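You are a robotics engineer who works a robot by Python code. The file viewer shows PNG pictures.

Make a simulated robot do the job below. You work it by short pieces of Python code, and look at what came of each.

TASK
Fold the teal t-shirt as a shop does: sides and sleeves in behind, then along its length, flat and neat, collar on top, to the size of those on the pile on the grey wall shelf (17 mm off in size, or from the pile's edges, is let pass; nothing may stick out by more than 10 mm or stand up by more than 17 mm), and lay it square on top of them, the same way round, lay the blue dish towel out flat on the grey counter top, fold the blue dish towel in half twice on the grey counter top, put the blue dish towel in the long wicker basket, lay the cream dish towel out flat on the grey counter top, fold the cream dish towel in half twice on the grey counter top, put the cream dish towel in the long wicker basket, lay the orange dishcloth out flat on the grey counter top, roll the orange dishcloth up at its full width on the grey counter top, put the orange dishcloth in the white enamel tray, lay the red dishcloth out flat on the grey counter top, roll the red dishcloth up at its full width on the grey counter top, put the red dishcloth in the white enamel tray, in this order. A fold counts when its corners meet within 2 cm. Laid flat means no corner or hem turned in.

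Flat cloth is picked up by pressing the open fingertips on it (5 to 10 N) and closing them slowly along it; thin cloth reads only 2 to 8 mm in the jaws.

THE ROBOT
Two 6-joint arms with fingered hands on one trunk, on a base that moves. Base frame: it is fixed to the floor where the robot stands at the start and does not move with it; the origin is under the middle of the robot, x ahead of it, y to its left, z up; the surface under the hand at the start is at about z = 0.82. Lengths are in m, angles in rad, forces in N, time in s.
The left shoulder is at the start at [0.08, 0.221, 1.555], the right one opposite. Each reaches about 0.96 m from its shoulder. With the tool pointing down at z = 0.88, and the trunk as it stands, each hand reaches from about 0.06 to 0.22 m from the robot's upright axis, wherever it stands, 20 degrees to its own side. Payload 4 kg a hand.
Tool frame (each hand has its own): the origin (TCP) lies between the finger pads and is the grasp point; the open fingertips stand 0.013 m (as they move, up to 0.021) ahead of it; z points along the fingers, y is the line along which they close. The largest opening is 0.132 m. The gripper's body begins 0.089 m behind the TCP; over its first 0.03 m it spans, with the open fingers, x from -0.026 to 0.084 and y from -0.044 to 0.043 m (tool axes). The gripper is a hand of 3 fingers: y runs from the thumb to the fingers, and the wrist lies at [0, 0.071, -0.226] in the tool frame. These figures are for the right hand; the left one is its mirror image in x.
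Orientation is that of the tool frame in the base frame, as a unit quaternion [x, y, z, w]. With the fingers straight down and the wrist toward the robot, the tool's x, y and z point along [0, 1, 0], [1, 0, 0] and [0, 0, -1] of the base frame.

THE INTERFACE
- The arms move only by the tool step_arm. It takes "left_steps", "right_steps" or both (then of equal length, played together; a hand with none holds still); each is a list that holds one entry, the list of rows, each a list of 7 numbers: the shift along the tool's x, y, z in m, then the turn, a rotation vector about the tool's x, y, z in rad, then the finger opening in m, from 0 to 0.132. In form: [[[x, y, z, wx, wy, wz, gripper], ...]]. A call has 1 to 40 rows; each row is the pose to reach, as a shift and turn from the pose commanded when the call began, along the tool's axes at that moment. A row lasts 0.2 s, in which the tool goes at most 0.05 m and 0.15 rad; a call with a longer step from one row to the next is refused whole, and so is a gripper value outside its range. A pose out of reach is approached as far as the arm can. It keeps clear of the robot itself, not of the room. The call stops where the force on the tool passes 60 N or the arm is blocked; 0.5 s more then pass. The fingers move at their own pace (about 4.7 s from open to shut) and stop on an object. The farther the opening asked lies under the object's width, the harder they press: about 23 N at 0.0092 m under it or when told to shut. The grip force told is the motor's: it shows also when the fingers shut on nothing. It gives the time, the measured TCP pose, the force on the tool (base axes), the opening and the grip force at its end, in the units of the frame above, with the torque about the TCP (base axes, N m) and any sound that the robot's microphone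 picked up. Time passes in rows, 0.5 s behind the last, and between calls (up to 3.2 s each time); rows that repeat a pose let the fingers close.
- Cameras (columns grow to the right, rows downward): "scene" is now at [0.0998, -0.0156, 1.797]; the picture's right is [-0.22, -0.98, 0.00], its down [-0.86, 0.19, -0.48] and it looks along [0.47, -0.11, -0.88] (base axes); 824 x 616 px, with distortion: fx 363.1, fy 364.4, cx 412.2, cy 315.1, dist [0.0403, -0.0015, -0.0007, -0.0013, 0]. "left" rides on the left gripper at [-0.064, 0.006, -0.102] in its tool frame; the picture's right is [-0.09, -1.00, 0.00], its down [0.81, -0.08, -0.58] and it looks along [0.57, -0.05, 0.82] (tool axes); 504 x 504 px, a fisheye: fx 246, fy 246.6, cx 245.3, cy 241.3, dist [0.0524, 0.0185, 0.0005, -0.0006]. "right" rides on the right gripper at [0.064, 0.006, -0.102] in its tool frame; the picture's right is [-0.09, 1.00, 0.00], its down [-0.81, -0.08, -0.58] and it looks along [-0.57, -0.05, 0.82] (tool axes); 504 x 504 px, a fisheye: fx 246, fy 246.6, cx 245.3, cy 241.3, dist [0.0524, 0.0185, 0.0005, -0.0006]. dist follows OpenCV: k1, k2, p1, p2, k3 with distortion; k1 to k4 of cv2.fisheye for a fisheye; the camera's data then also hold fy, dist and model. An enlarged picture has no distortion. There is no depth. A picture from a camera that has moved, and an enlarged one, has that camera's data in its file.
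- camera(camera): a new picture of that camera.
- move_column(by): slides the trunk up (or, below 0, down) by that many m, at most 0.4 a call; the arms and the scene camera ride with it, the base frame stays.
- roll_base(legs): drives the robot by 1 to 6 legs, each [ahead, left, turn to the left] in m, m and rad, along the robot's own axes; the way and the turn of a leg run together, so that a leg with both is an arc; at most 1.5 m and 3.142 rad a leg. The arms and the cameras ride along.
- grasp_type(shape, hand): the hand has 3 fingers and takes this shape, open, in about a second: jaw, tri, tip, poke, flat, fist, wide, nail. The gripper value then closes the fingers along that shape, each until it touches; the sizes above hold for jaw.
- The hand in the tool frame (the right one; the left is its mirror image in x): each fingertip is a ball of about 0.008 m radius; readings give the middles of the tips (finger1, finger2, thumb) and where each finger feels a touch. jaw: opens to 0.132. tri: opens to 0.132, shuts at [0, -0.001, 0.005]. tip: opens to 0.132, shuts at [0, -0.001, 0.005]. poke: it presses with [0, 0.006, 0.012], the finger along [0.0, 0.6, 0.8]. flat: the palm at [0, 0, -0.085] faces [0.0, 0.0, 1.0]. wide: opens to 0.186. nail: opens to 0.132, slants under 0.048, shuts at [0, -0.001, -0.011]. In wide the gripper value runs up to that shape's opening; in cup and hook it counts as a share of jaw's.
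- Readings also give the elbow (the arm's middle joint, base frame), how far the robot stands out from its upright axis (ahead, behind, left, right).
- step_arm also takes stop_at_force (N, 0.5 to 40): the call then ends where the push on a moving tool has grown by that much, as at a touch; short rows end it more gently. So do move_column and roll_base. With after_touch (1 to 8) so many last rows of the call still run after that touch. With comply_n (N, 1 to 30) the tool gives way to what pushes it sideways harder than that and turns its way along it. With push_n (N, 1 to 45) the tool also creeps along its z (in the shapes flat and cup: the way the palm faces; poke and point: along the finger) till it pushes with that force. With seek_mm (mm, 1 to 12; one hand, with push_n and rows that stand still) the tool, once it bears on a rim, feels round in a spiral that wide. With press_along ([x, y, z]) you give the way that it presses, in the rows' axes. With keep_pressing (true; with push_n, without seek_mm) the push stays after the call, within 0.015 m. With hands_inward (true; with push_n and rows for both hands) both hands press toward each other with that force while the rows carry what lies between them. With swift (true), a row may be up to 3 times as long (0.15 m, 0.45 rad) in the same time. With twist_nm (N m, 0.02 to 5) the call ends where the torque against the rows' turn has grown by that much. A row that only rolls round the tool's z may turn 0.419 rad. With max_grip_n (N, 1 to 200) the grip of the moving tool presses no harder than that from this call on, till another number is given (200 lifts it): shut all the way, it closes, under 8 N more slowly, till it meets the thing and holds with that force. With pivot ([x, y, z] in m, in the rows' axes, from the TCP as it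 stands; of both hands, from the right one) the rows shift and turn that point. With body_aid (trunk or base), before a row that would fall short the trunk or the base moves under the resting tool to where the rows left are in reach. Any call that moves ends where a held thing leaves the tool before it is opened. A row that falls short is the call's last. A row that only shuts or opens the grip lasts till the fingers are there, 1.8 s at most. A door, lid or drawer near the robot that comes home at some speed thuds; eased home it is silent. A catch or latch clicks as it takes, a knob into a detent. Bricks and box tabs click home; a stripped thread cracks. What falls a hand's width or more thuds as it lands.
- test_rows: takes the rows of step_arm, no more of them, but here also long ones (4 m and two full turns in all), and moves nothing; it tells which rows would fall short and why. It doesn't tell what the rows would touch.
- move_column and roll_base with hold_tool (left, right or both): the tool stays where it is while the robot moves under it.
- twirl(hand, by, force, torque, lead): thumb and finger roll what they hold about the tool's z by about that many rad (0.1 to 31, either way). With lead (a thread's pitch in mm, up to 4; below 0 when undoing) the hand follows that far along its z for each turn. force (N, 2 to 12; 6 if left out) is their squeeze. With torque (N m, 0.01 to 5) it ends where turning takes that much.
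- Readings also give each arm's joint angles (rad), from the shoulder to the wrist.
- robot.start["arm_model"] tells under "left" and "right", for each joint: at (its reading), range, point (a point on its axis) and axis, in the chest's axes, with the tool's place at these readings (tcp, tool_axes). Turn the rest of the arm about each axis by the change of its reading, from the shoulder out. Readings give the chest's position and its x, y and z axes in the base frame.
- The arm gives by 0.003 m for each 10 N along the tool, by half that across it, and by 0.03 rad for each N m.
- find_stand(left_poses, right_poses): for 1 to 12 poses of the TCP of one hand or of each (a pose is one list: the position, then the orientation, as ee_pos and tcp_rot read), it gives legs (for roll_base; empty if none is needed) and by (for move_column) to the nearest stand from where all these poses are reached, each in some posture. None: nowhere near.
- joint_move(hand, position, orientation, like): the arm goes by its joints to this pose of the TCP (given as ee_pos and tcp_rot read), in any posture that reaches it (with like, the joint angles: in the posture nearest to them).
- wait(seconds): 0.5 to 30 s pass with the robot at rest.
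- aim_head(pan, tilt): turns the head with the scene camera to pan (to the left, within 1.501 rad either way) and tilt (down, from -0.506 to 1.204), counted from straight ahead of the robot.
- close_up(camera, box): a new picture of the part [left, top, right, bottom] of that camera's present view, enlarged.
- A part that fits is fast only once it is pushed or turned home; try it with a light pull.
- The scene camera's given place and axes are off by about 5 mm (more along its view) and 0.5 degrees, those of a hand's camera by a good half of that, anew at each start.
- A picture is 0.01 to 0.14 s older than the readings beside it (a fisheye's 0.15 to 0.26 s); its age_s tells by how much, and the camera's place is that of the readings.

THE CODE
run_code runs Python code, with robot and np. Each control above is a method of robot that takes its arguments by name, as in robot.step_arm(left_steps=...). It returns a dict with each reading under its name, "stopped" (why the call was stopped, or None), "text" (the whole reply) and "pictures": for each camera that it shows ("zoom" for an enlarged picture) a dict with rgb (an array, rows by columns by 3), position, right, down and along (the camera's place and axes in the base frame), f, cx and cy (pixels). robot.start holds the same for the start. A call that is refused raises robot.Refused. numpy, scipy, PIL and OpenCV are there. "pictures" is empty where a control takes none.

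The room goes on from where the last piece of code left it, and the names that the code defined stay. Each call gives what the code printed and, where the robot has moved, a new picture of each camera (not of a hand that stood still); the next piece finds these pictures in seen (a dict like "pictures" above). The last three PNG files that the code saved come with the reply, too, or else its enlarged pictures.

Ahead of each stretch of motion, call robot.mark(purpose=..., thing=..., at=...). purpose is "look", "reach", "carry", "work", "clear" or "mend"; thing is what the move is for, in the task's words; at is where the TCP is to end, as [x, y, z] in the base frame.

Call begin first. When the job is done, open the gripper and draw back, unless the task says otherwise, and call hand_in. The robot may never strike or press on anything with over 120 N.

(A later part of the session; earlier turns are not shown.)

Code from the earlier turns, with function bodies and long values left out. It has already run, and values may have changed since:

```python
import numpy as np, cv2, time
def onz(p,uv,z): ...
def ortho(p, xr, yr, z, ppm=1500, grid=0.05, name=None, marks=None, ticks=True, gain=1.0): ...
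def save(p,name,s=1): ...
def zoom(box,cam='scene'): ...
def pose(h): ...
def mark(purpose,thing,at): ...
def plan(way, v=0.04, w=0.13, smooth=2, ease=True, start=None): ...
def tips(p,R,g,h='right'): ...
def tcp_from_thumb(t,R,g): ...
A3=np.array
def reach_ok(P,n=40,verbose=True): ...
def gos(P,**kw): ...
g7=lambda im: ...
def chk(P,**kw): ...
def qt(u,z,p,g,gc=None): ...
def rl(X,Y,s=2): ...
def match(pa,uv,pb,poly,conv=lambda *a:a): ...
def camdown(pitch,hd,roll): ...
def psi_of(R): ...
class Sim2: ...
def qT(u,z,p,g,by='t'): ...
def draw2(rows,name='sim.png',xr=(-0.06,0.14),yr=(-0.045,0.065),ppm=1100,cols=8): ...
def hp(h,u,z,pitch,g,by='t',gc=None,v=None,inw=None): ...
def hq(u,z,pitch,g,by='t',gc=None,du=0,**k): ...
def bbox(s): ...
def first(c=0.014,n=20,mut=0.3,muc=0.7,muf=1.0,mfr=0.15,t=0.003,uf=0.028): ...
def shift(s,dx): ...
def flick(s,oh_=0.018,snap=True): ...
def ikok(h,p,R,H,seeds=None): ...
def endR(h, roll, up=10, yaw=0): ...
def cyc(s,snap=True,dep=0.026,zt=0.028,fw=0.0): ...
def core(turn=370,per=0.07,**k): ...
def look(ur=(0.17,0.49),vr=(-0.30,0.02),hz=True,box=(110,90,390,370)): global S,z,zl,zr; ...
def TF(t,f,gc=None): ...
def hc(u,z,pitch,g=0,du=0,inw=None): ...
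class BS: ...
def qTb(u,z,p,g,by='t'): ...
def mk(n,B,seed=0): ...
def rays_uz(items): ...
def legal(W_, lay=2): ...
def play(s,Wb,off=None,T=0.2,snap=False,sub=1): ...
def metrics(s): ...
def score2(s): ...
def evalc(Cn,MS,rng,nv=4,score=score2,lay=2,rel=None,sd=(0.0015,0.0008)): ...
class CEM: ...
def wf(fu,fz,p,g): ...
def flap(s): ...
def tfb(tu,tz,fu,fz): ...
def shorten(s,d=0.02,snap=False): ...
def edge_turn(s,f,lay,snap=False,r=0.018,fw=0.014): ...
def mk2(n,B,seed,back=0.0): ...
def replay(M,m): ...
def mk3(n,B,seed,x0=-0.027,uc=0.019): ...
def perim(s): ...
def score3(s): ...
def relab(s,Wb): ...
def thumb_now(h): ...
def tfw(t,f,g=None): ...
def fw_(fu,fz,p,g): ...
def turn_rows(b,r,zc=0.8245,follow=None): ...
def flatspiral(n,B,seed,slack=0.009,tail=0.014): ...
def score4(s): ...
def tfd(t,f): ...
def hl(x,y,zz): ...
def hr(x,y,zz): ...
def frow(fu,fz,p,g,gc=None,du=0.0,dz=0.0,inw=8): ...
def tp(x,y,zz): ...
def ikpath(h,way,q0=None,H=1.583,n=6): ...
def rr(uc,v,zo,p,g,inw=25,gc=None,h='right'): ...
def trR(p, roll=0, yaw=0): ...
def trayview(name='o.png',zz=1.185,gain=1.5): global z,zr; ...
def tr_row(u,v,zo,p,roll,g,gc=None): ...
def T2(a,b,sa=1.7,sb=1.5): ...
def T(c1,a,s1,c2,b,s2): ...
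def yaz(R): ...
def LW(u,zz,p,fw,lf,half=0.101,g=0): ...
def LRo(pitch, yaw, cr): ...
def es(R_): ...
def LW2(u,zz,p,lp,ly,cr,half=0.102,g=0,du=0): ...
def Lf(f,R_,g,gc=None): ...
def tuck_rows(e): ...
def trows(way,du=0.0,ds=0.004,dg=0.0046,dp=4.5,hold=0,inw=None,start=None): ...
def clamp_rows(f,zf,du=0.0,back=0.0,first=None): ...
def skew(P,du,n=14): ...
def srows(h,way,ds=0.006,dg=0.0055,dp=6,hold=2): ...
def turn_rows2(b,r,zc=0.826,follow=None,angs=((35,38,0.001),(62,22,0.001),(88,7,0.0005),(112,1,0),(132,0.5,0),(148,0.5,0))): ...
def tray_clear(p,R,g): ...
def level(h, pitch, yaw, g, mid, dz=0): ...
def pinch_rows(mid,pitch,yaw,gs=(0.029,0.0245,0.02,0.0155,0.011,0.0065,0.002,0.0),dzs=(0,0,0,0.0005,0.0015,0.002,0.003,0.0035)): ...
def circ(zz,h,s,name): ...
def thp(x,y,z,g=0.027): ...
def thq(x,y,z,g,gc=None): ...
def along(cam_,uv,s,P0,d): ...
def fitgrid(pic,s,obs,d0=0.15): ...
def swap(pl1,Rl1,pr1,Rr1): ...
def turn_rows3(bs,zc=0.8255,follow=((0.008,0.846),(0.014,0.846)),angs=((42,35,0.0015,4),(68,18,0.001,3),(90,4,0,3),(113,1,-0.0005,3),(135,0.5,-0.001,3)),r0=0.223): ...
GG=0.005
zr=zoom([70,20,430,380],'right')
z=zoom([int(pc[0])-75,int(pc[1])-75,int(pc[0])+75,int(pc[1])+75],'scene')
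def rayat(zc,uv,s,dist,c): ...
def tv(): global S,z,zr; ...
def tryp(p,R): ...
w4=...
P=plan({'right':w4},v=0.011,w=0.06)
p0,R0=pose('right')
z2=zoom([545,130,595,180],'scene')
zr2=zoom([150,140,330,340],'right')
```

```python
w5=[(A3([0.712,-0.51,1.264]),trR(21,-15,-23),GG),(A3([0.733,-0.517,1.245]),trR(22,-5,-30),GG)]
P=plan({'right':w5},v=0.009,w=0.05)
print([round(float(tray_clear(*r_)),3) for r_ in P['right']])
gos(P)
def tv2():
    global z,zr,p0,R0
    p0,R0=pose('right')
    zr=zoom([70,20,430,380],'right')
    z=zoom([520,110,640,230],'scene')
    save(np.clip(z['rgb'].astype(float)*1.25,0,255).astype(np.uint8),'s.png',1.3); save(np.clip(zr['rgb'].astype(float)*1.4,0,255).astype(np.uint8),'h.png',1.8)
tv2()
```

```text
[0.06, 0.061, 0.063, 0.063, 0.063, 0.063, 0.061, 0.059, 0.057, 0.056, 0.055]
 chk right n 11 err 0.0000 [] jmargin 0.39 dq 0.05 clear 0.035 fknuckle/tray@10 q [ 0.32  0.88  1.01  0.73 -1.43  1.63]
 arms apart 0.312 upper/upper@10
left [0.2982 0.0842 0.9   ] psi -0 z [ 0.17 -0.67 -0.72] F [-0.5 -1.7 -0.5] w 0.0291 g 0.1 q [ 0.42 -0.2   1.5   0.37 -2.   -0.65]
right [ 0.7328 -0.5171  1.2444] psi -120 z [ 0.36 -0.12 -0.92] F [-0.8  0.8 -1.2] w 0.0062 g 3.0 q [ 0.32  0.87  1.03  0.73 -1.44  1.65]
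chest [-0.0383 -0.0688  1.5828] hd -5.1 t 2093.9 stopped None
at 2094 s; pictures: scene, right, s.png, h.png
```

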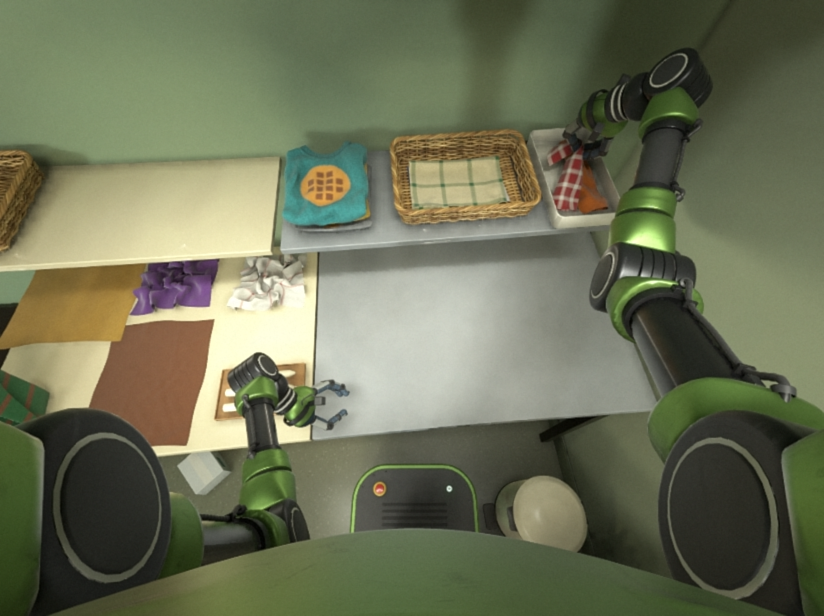

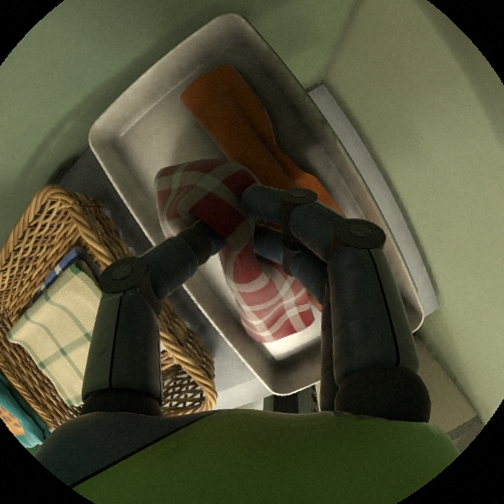

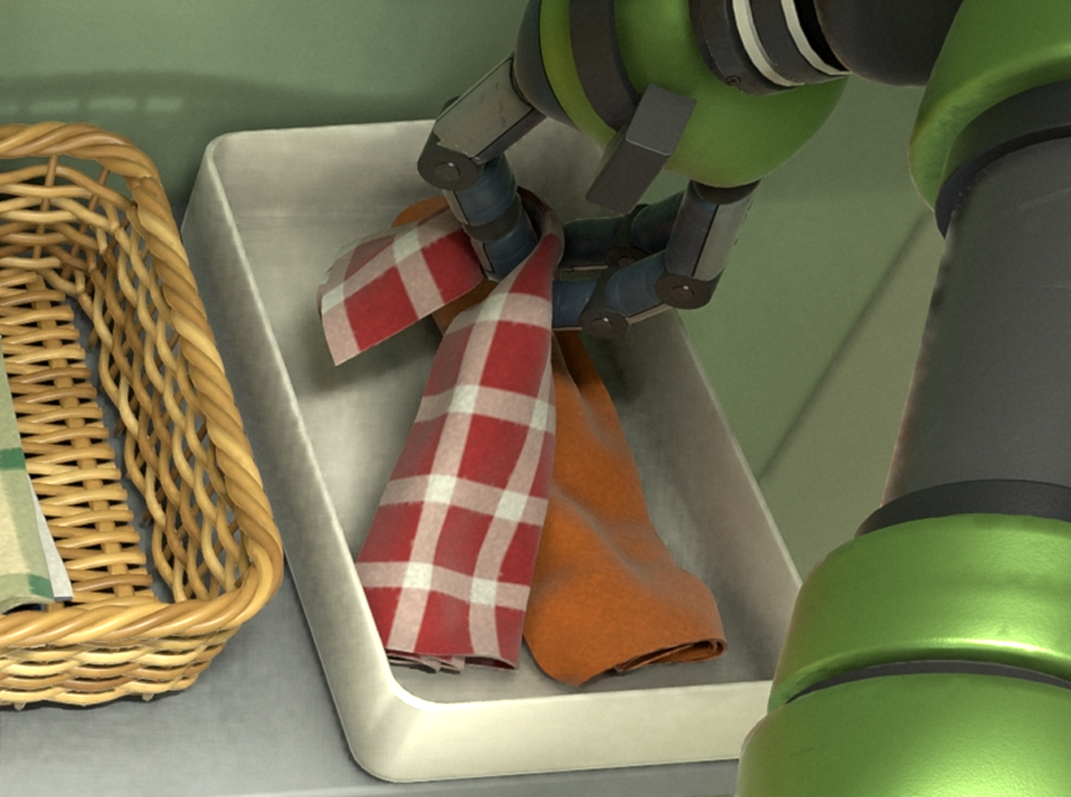

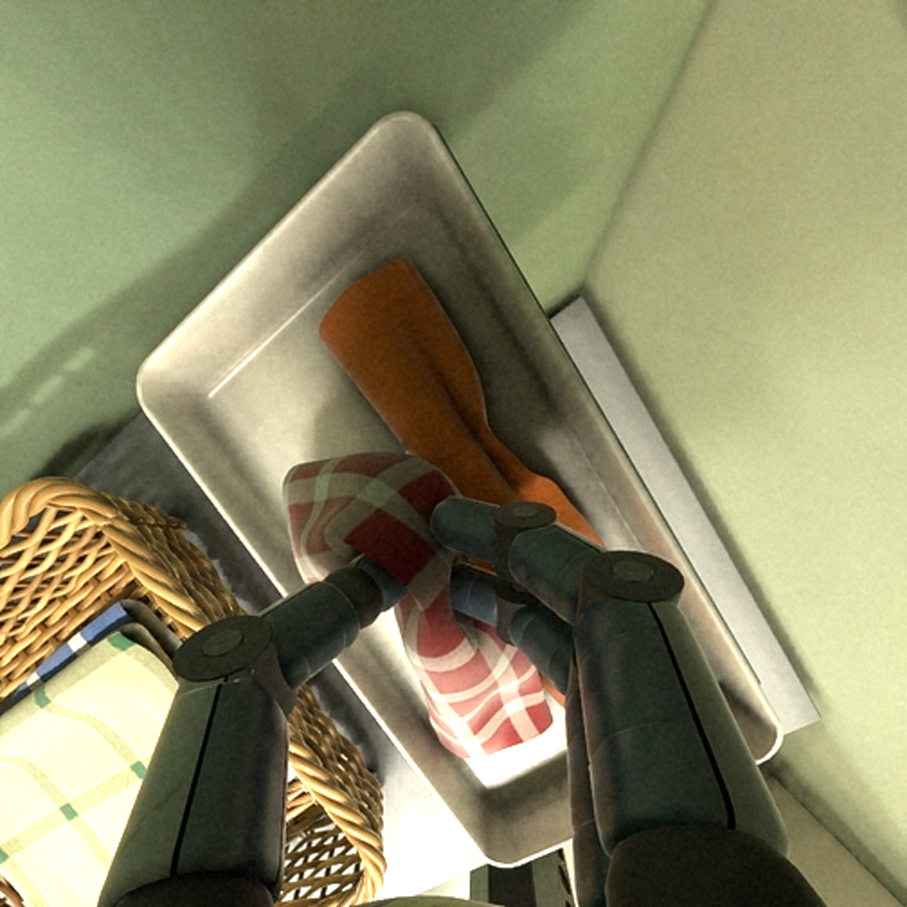

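```python
for nm,uv,dists in (('A',(335,262),(0.08,0.09)),('B',(337,365),(0.075,0.085))):
    for dist in dists:
        print(nm,dist,np.round(rayat(z,uv,1.3,dist,p0)[-1],3).tolist())
T(z,(337,365),1.3,zr,(308,583),1.8)
T(z,(516,668),1.3,zr,(551,727),1.8)
for uv in ((516,668),(390,655)): print(onz(z,A3(uv)/1.3,1.171))
```

```text
A 0.08 [0.792, -0.478, 1.208]
A 0.09 [0.803, -0.484, 1.199]
B 0.075 [0.762, -0.477, 1.188]
B 0.085 [0.774, -0.484, 1.178]
[ 0.7486 -0.4663  1.2035] 0.0114
[ 0.6238 -0.5069  1.1761] 0.0033
[ 0.6279 -0.5112  1.171 ]
[ 0.6377 -0.4691  1.171 ]
at 2094 s; pictures: none, as the robot has not moved
```

```python
w6=[(A3([0.745,-0.514,1.226]),trR(27,-7,-33),GG),(A3([0.748,-0.504,1.204]),trR(30,-10,-37),GG)]
P=plan({'right':w6},v=0.007,w=0.04)
print([round(float(tray_clear(*r_)),3) for r_ in P['right']], np.round(tips(*w6[-1]),3))
gos(P)
tv2()
```

```text
[0.054, 0.051, 0.047, 0.042, 0.037, 0.031, 0.025, 0.02, 0.019] [[ 0.752 -0.52   1.204]
 [ 0.737 -0.506  1.192]
 [ 0.757 -0.496  1.203]]
 chk right n 9 err 0.0001 [] jmargin 0.59 dq 0.04 clear -0.012 fknuckle/tray@7 q [ 0.28  0.74  1.1   0.74 -1.15  1.63]
 arms apart 0.312 upper/upper@8
left [0.2984 0.0842 0.9   ] psi -0 z [ 0.17 -0.67 -0.72] F [-0.5 -1.6 -0.4] w 0.0291 g 0.0 q [ 0.42 -0.2   1.5   0.37 -2.   -0.65]
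right [ 0.748  -0.5037  1.2039] psi -127 z [ 0.49 -0.18 -0.85] F [-0.   1.3 -2. ] w 0.0062 g 2.5 q [ 0.28  0.73  1.13  0.73 -1.16  1.64]
chest [-0.0384 -0.0686  1.5828] hd -5.1 t 2096.3 stopped None
at 2096 s; pictures: scene, right, s.png, h.png
```

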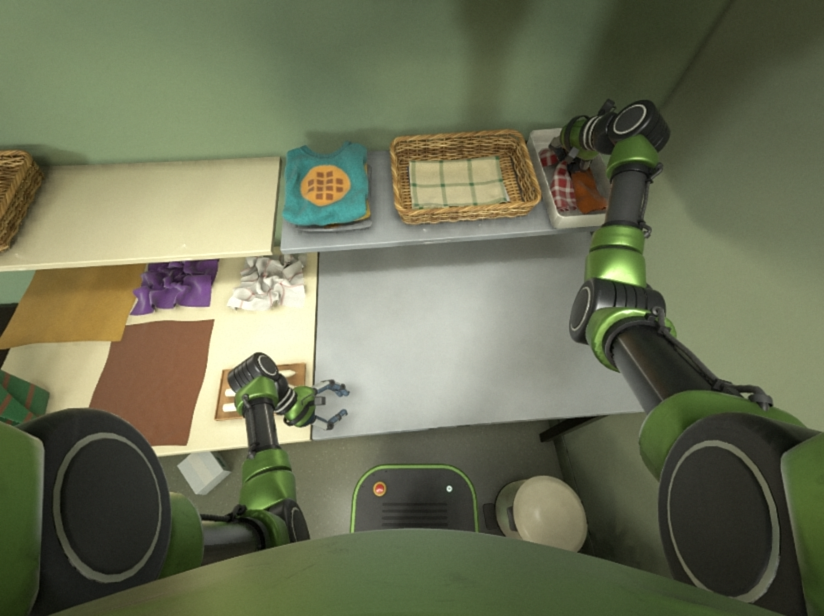

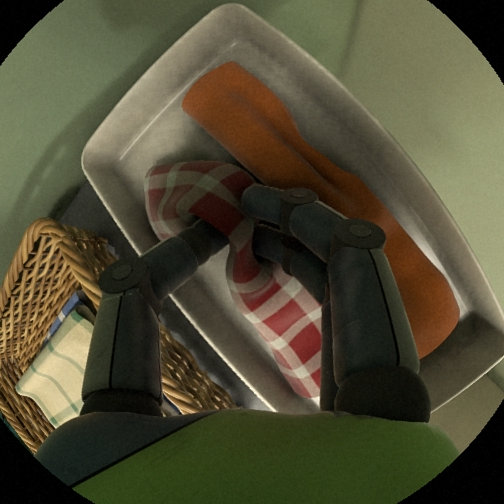

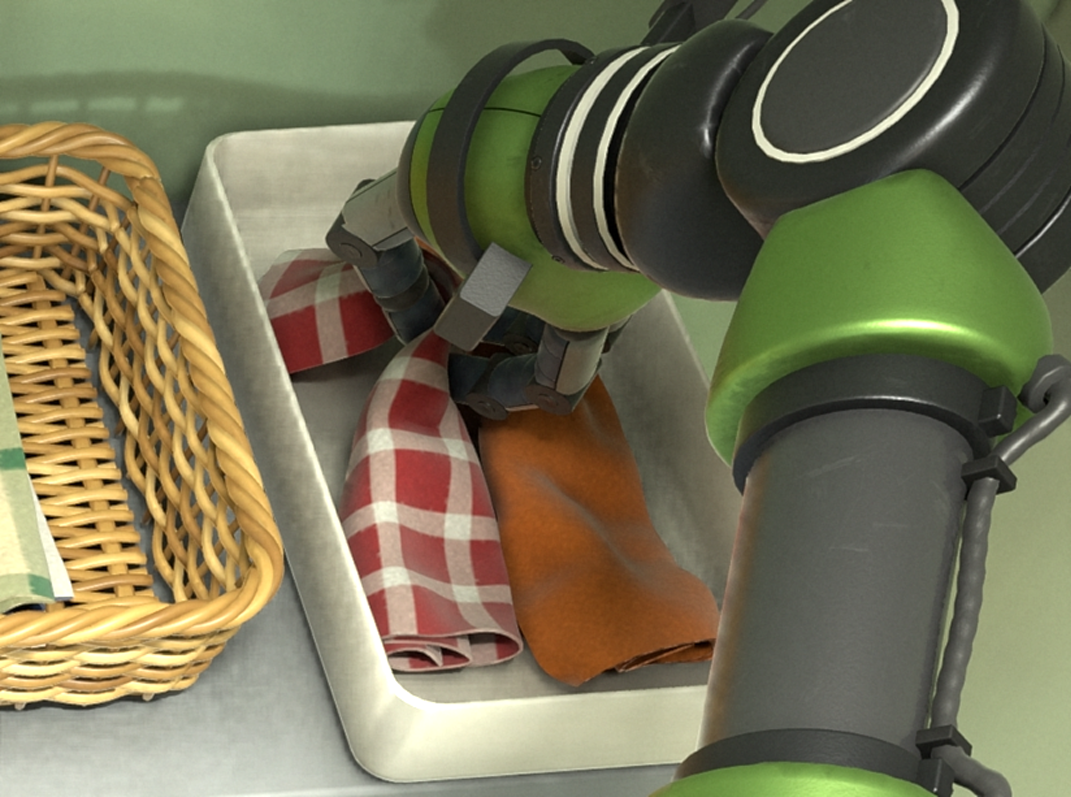

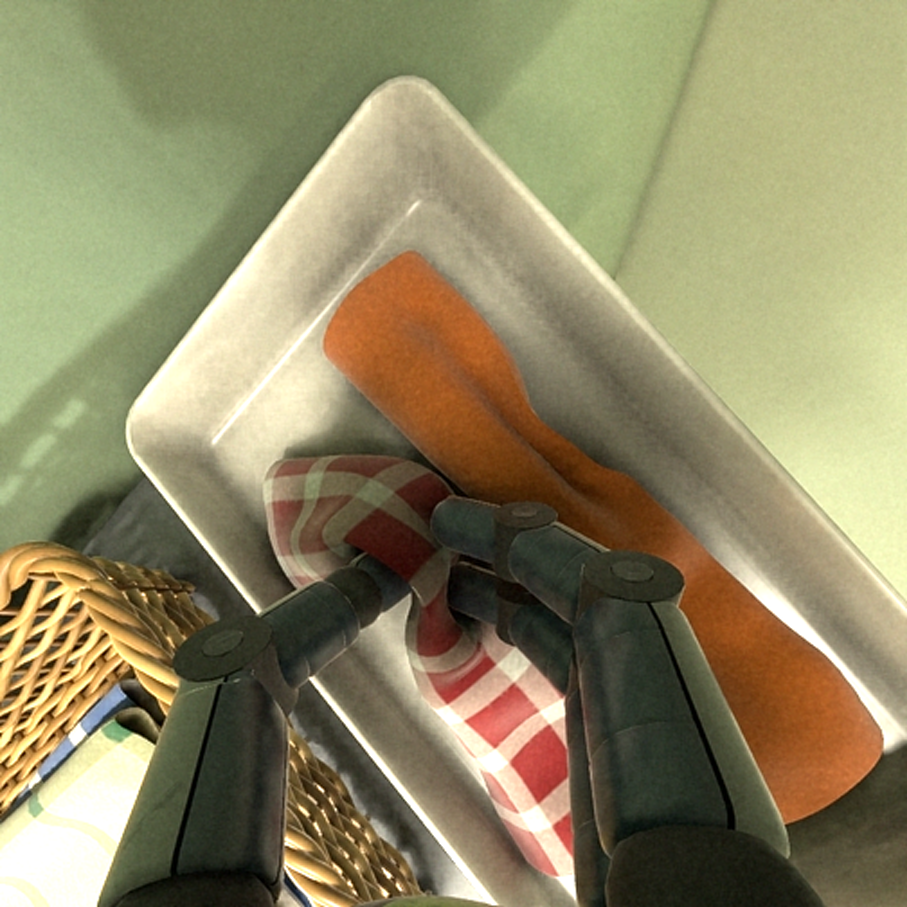

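```python
zr=zoom([70,40,430,420],'right'); d=dict(zr); d['rgb']=np.clip(zr['rgb'].astype(float)*1.5,0,255).astype(np.uint8)
ortho(d,(0.57,0.87),(-0.61,-0.43),1.176,ppm=3200,name='o.png')
z2=zoom([535,135,585,185],'scene'); save(np.clip(z2['rgb'].astype(float)*1.5,0,255).astype(np.uint8),'s.png',1.0)
```

```text
at 2096 s; pictures: o.png, s.png
```

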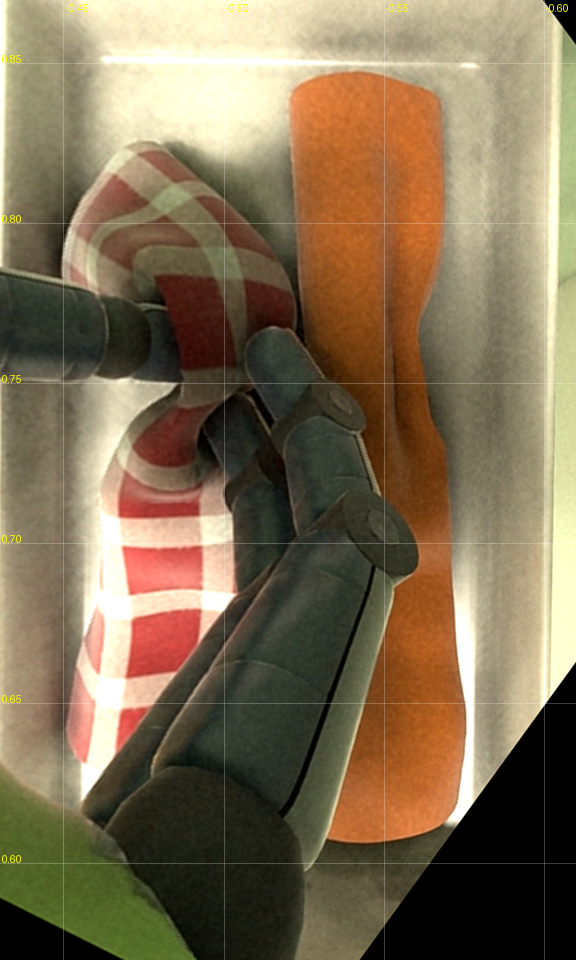

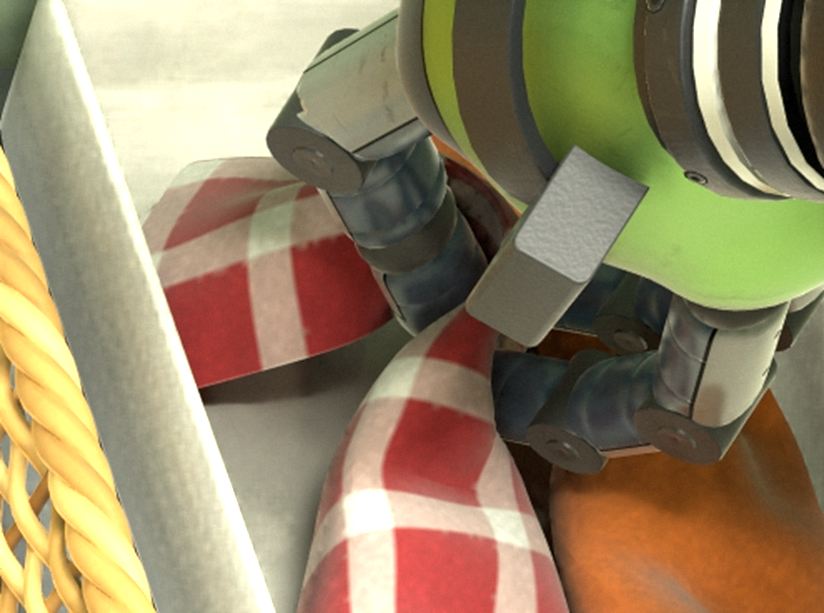

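```python
w7=[(A3([0.738,-0.495,1.199]),trR(31,-12,-42),GG),(A3([0.733,-0.485,1.197]),trR(31,-15,-46),GG)]
P=plan({'right':w7},v=0.005,w=0.04)
print([round(float(tray_clear(*r_)),3) for r_ in P['right']], np.round(tips(*w7[-1]),3))
print(chk(P))
for yaw in (-30,-46):
  for roll in (-15,-20,-25): print(yaw,roll,tray_clear(A3([0.733,-0.485,1.197]),trR(31,roll,yaw),GG),tray_clear(A3([0.733,-0.485,1.197]),trR(22,roll,yaw),GG))
```

```text
[0.018, 0.017, 0.015, 0.012, 0.01, 0.007, 0.005, 0.005] [[ 0.734 -0.502  1.196]
 [ 0.722 -0.485  1.184]
 [ 0.743 -0.478  1.197]]
 chk right n 8 err 0.0001 [] jmargin 0.86 dq 0.04 clear -0.012 fknuckle/tray@0 q [ 0.24  0.6   1.28  0.67 -1.01  1.81]
 arms apart 0.312 upper/upper@7

-30 -15 0.0028878732284496923 0.0047113747953299485
-30 -20 0.0054185924386045276 0.0070739899912937755
-30 -25 0.0076724415711963735 0.008972308585564817
-46 -15 0.004511165945845538 0.00671133652756461
-46 -20 0.006745039518619227 0.00896951888879752
-46 -25 0.008979326542073342 0.010794354734907023
at 2096 s; pictures: none, as the robot has not moved
```

```python
w7=[(A3([0.738,-0.495,1.199]),trR(29,-13,-42),GG),(A3([0.733,-0.485,1.197]),trR(27,-17,-46),GG)]
P=plan({'right':w7},v=0.005,w=0.04)
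gos(P)
def tv3():
    global z,zr,p0,R0
    p0,R0=pose('right')
    zr=zoom([70,40,430,420],'right'); d=dict(zr); d['rgb']=np.clip(zr['rgb'].astype(float)*1.4,0,255).astype(np.uint8)
    ortho(d,(0.57,0.87),(-0.61,-0.43),1.176,ppm=3200,name='o.png')
    z=zoom([520,110,640,230],'scene')
    save(np.clip(z['rgb'].astype(float)*1.3,0,255).astype(np.uint8),'s.png',1.3)
tv3()
```

```text
chk right n 8 err 0.0001 [] jmargin 0.86 dq 0.03 clear -0.012 fknuckle/tray@0 q [ 0.26  0.63  1.24  0.74 -1.05  1.82]
 arms apart 0.312 upper/upper@7
left [0.2984 0.0843 0.9   ] psi -0 z [ 0.17 -0.67 -0.72] F [-0.5 -1.6 -0.4] w 0.0291 g 0.0 q [ 0.42 -0.2   1.5   0.37 -2.   -0.65]
right [ 0.733  -0.4856  1.1972] psi -136 z [ 0.51 -0.14 -0.85] F [ 0.2  1.1 -1. ] w 0.0062 g 2.9 q [ 0.27  0.62  1.26  0.74 -1.06  1.82]
chest [-0.0385 -0.0685  1.5828] hd -5.1 t 2098.3 stopped None
at 2098 s; pictures: scene, right, o.png, s.png
```

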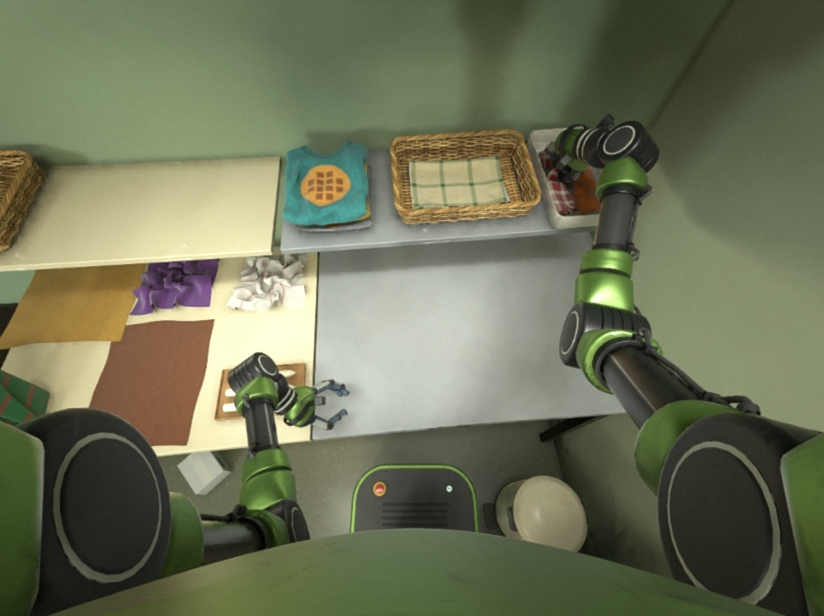

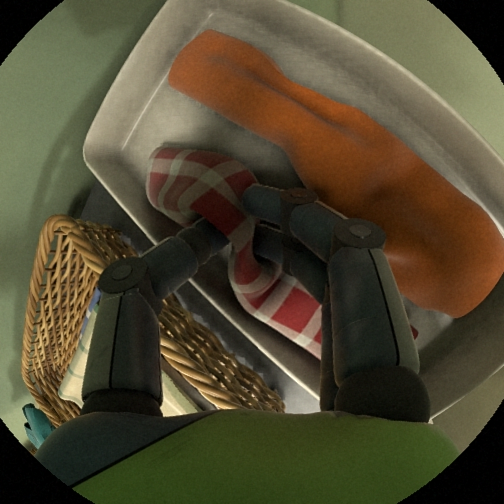

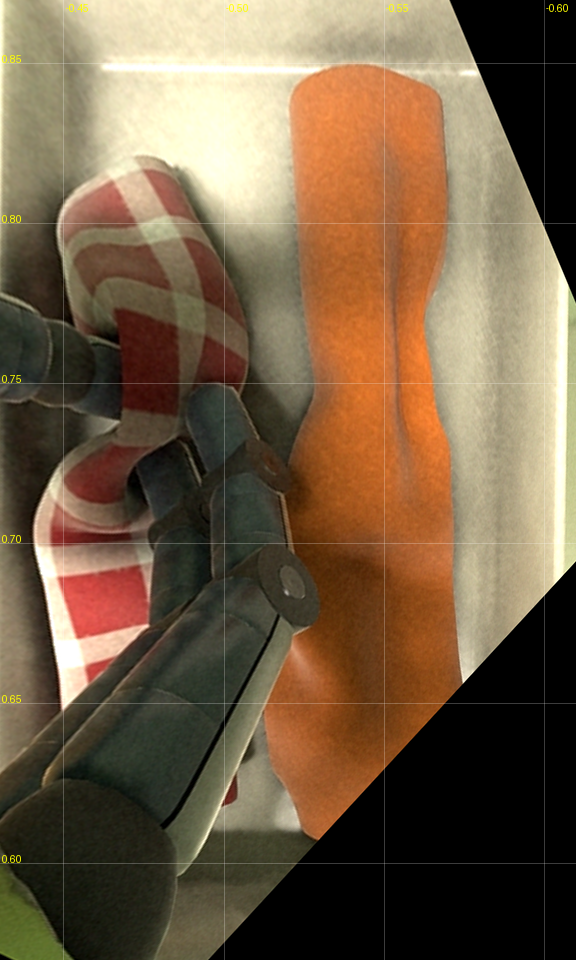

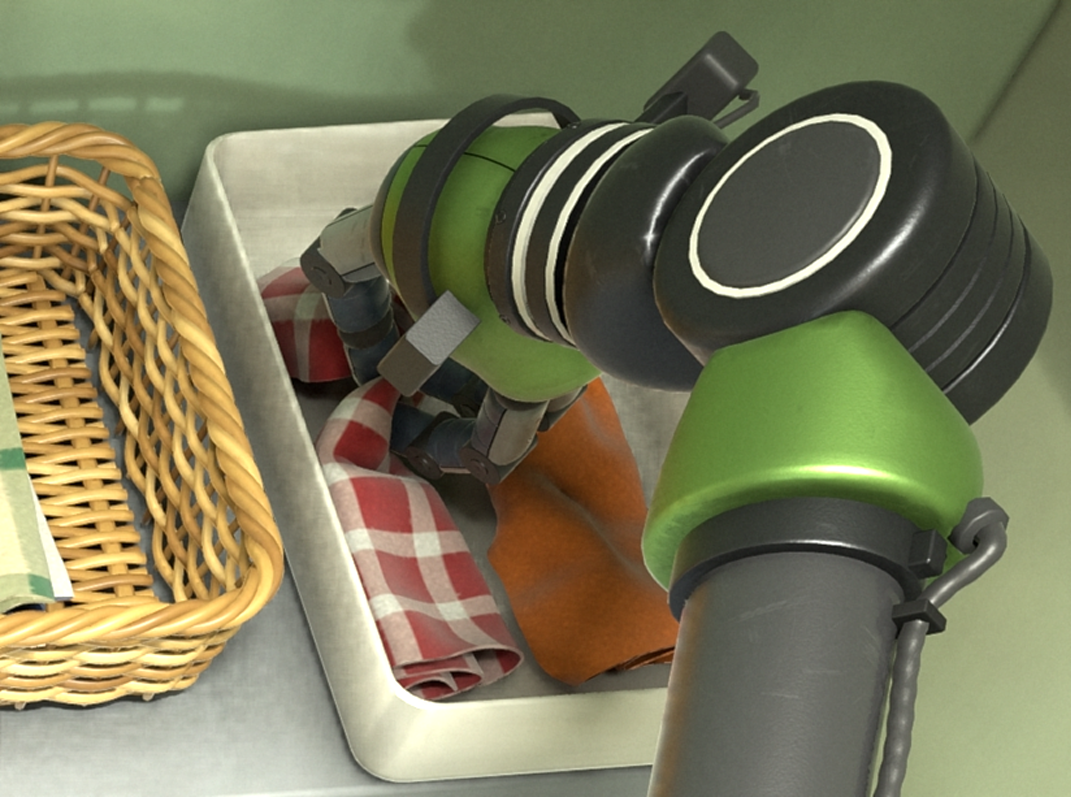

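```python
p0,R0=pose('right')
rows=[]
N=9
for i in range(N):
    s=(i+1)/N; e=s*s*(3-2*s)
    g_=min(0.026,0.014+0.002*i)
    rows.append((A3([0.733+0.006*e,-0.4856-0.0055*e,1.1972-0.001*e]),trR(27,-17,-46+26*e),g_))
rows.append(rows[-1])
print([round(float(tray_clear(*r_)),3) for r_ in rows], np.round(tips(*rows[-1]),3))
gos({'right':rows})
tv3()
```

```text
[0.006, 0.006, 0.005, 0.005, 0.005, 0.004, 0.004, 0.004, 0.004, 0.004] [[ 0.744 -0.515  1.191]
 [ 0.725 -0.504  1.181]
 [ 0.748 -0.471  1.199]]
 chk right n 10 err 0.0001 [] jmargin 0.63 dq 0.08 clear -0.012 fknuckle/tray@0 q [ 0.36  0.83  0.88  1.04 -1.37  1.33]
 arms apart 0.312 upper/upper@0
left [0.2983 0.0842 0.9   ] psi -0 z [ 0.17 -0.67 -0.72] F [-0.4 -1.8 -0.4] w 0.0291 g 0.1 q [ 0.42 -0.2   1.5   0.37 -2.   -0.65]
right [ 0.7389 -0.4908  1.1958] psi -110 z [ 0.51  0.09 -0.85] F [-0.   0.9 -0.6] w 0.0246 g 0.0 q [ 0.36  0.81  0.92  1.04 -1.38  1.34]
chest [-0.0384 -0.0689  1.5828] hd -5.1 t 2100.4 stopped None
at 2100 s; pictures: scene, right, o.png, s.png
```

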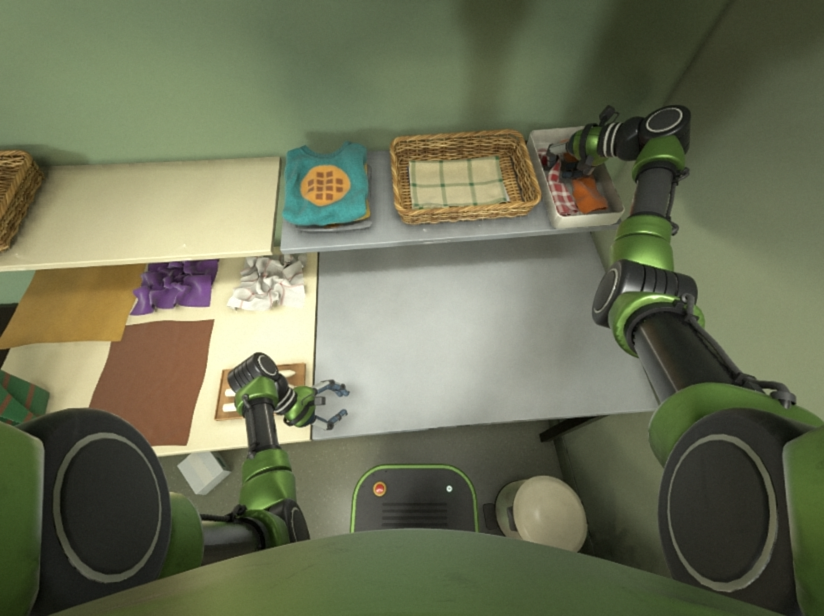

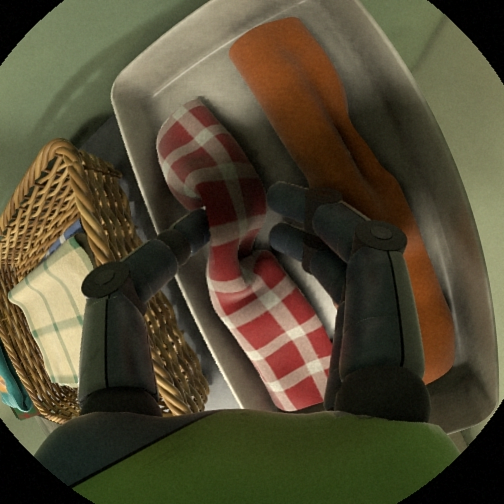

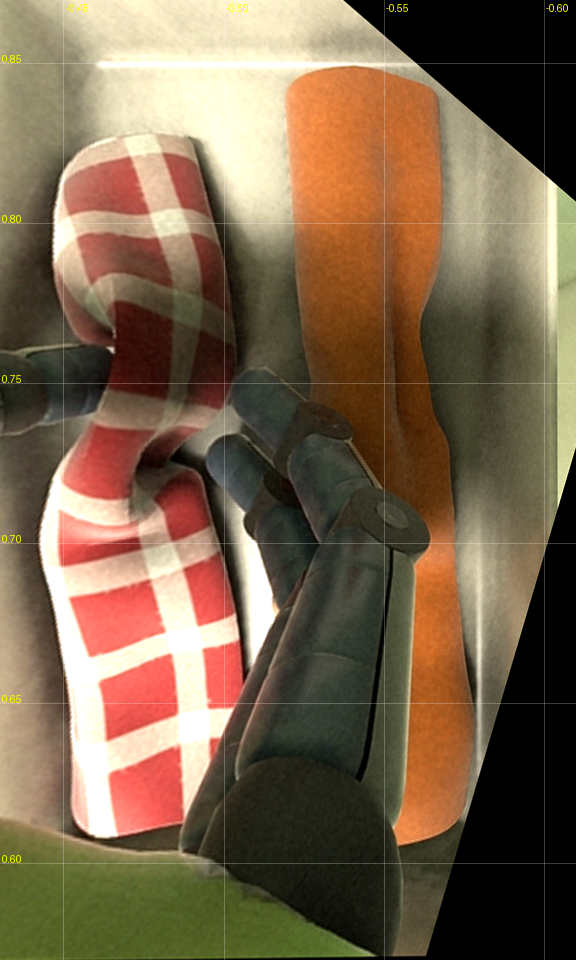

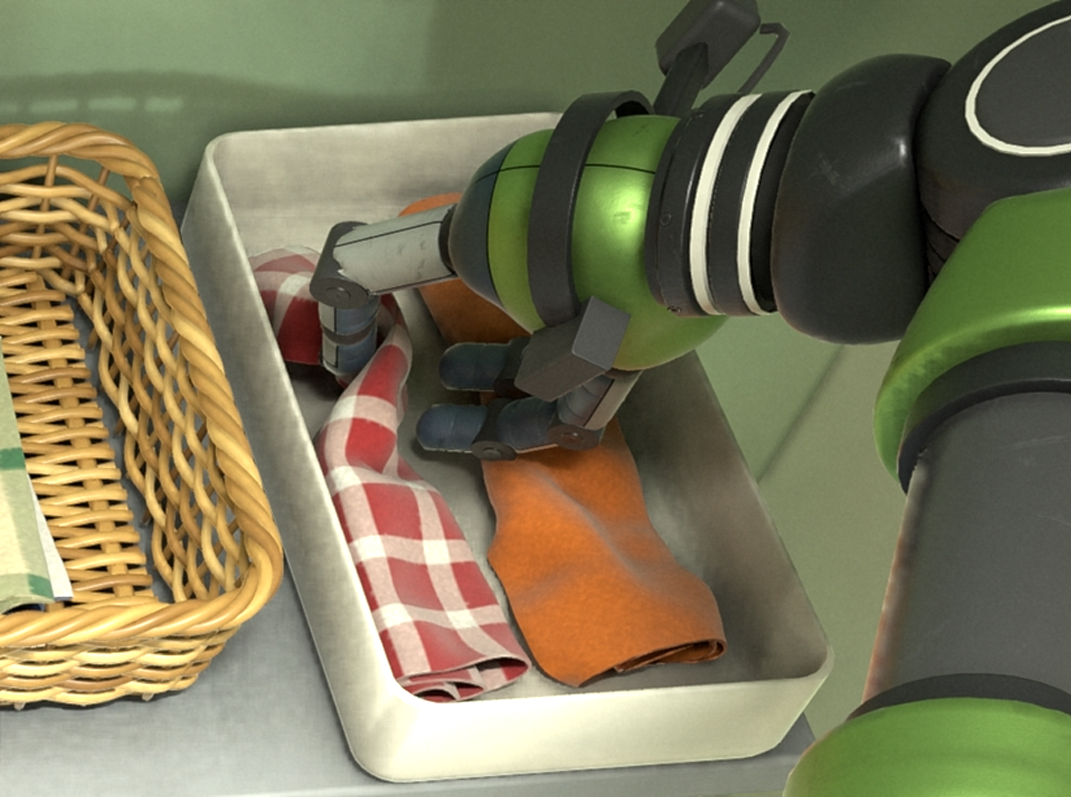

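```python
mark('clear','red dishcloth',[0.69,-0.49,1.285])
w8=[(A3([0.738,-0.4905,1.208]),trR(27,-17,-20),0.031),(A3([0.733,-0.488,1.232]),trR(29,-15,-17),0.036),(A3([0.70,-0.49,1.28]),trR(36,-6,-8),0.04)]
P=plan({'right':w8},v=0.011,w=0.06)
print([round(float(tray_clear(*r_)),3) for r_ in P['right']])
gos(P)
tv3()
```

```text
[0.005, 0.007, 0.01, 0.016, 0.024, 0.032, 0.039, 0.047, 0.055, 0.06, 0.063]
 chk right n 11 err 0.0001 [] jmargin 0.37 dq 0.06 clear -0.012 fknuckle/tray@0 q [ 0.37  0.73  1.32  0.95 -1.64  1.33]
 arms apart 0.312 upper/upper@3
left [0.2982 0.0842 0.9   ] psi -0 z [ 0.17 -0.67 -0.72] F [-0.5 -1.7 -0.5] w 0.0291 g 0.1 q [ 0.42 -0.2   1.5   0.37 -2.   -0.65]
right [ 0.7004 -0.4903  1.2801] psi -98 z [ 0.59  0.01 -0.81] F [-0.3  1.1 -1.7] w 0.0381 g 0.1 q [ 0.37  0.73  1.33  0.95 -1.65  1.34]
chest [-0.0387 -0.0688  1.5828] hd -5.1 t 2103.0 stopped None
at 2103 s; pictures: scene, right, o.png, s.png
```

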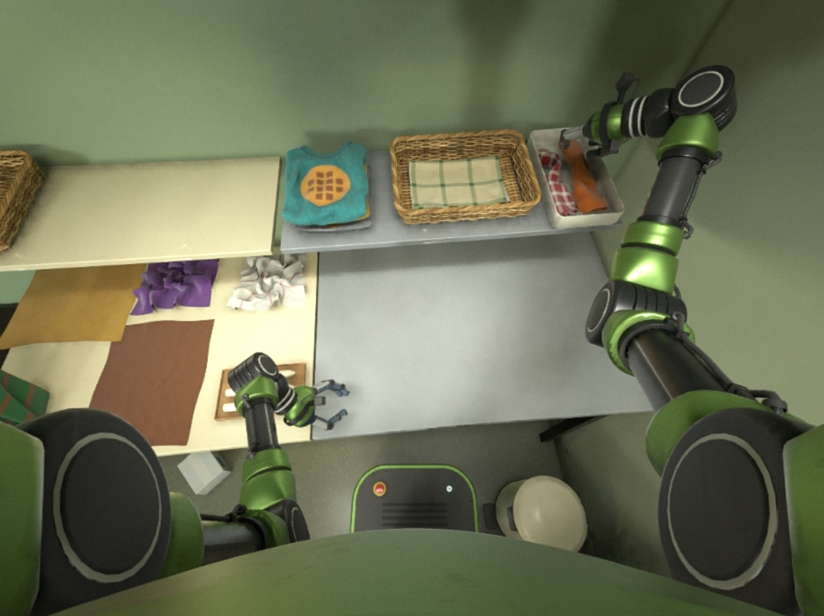

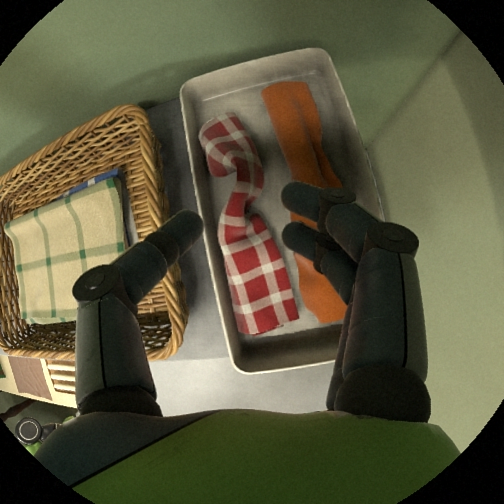

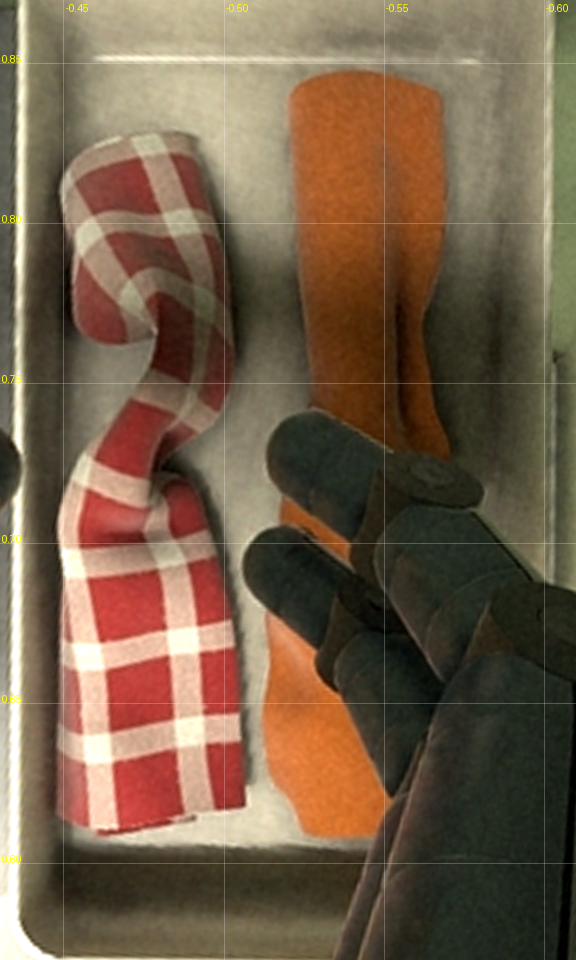

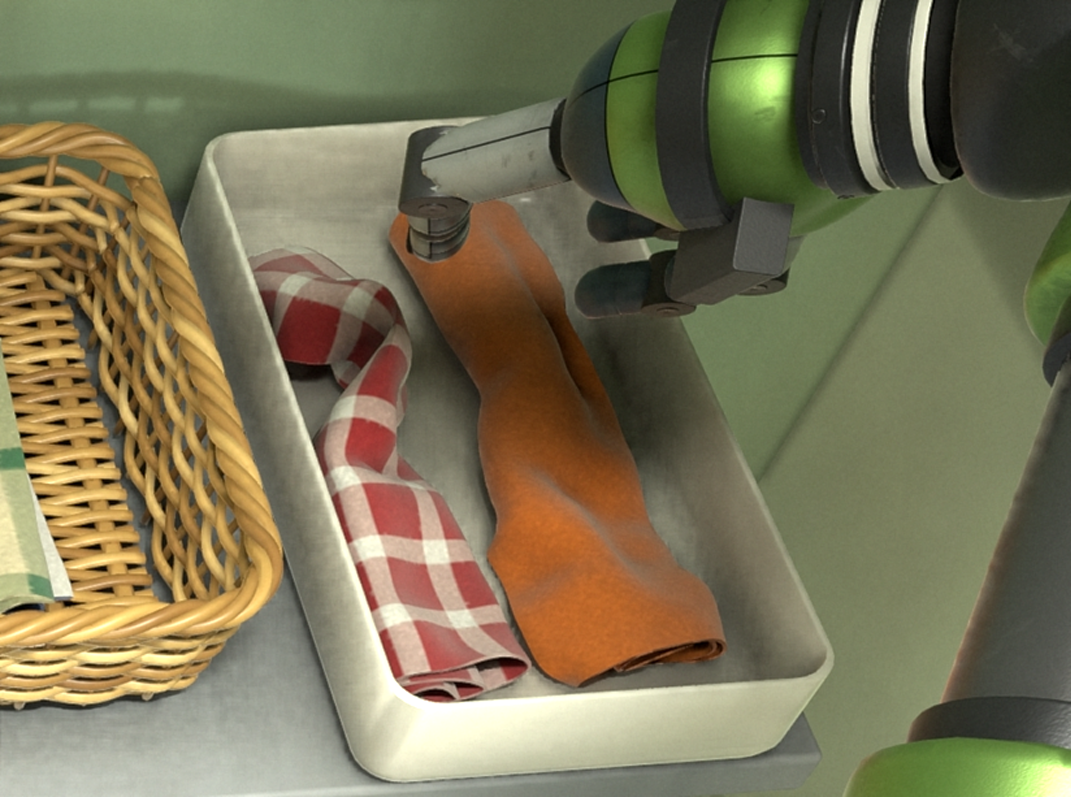

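```python
zr2=zoom([185,100,315,345],'right'); save(np.clip(zr2['rgb'].astype(float)*1.5,0,255).astype(np.uint8),'h.png',1.8)
z2=zoom([530,140,590,220],'scene'); save(np.clip(z2['rgb'].astype(float)*1.4,0,255).astype(np.uint8),'s.png',1.4)
def sp(uf,ut,vf,vt,zt,lean=-3,gc=None):
    # fingers (near) at uf,vf ; thumb (far) at ut,vt ; tips' middles at height zt
    d=np.hypot(ut-uf,vt-vf); g=d-0.017
    yaw=-90+np.degrees(np.arctan2(vt-vf,ut-uf))
    R_=trR(lean,0,yaw)
    return (tcp_from_thumb(A3([ut,vt,zt+0.0005]),R_,g),R_,g if gc is None else gc)
a=sp(0.688,0.800,-0.483,-0.477,1.215); b=sp(0.688,0.800,-0.483,-0.477,1.182); c=sp(0.686,0.818,-0.483,-0.477,1.182)
for w_ in (a,b,c): print(np.round(w_[0],4),round(w_[2],4),np.round(tips(*w_),4).tolist(),round(float(tray_clear(*w_)),4))
P=plan({'right':[(A3([0.725,-0.488,1.27]),trR(14,0,-50),0.07),a,b,c]},v=0.02,w=0.1)
print(chk(P)); print(reach_ok(P))
```

```text
[ 0.7435 -0.4802  1.2195] 0.0952 [[0.6886, -0.4949, 1.2139], [0.6874, -0.471, 1.2151], [0.8, -0.477, 1.2155]] 0.0123
[ 0.7435 -0.4802  1.1865] 0.0952 [[0.6886, -0.4949, 1.1809], [0.6874, -0.471, 1.1821], [0.8, -0.477, 1.1825]] 0.0115
[ 0.7515 -0.4802  1.1865] 0.1151 [[0.6865, -0.4949, 1.1809], [0.6855, -0.471, 1.1821], [0.818, -0.477, 1.1825]] 0.0115
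 chk right n 20 err 0.0001 [] jmargin 0.26 dq 0.09 clear -0.012 tknuckle/tray@19 q [ 0.2   1.1   0.48  0.31 -0.95  2.72]
 arms apart 0.312 upper/upper@19

True
at 2103 s; pictures: scene, h.png, s.png
```

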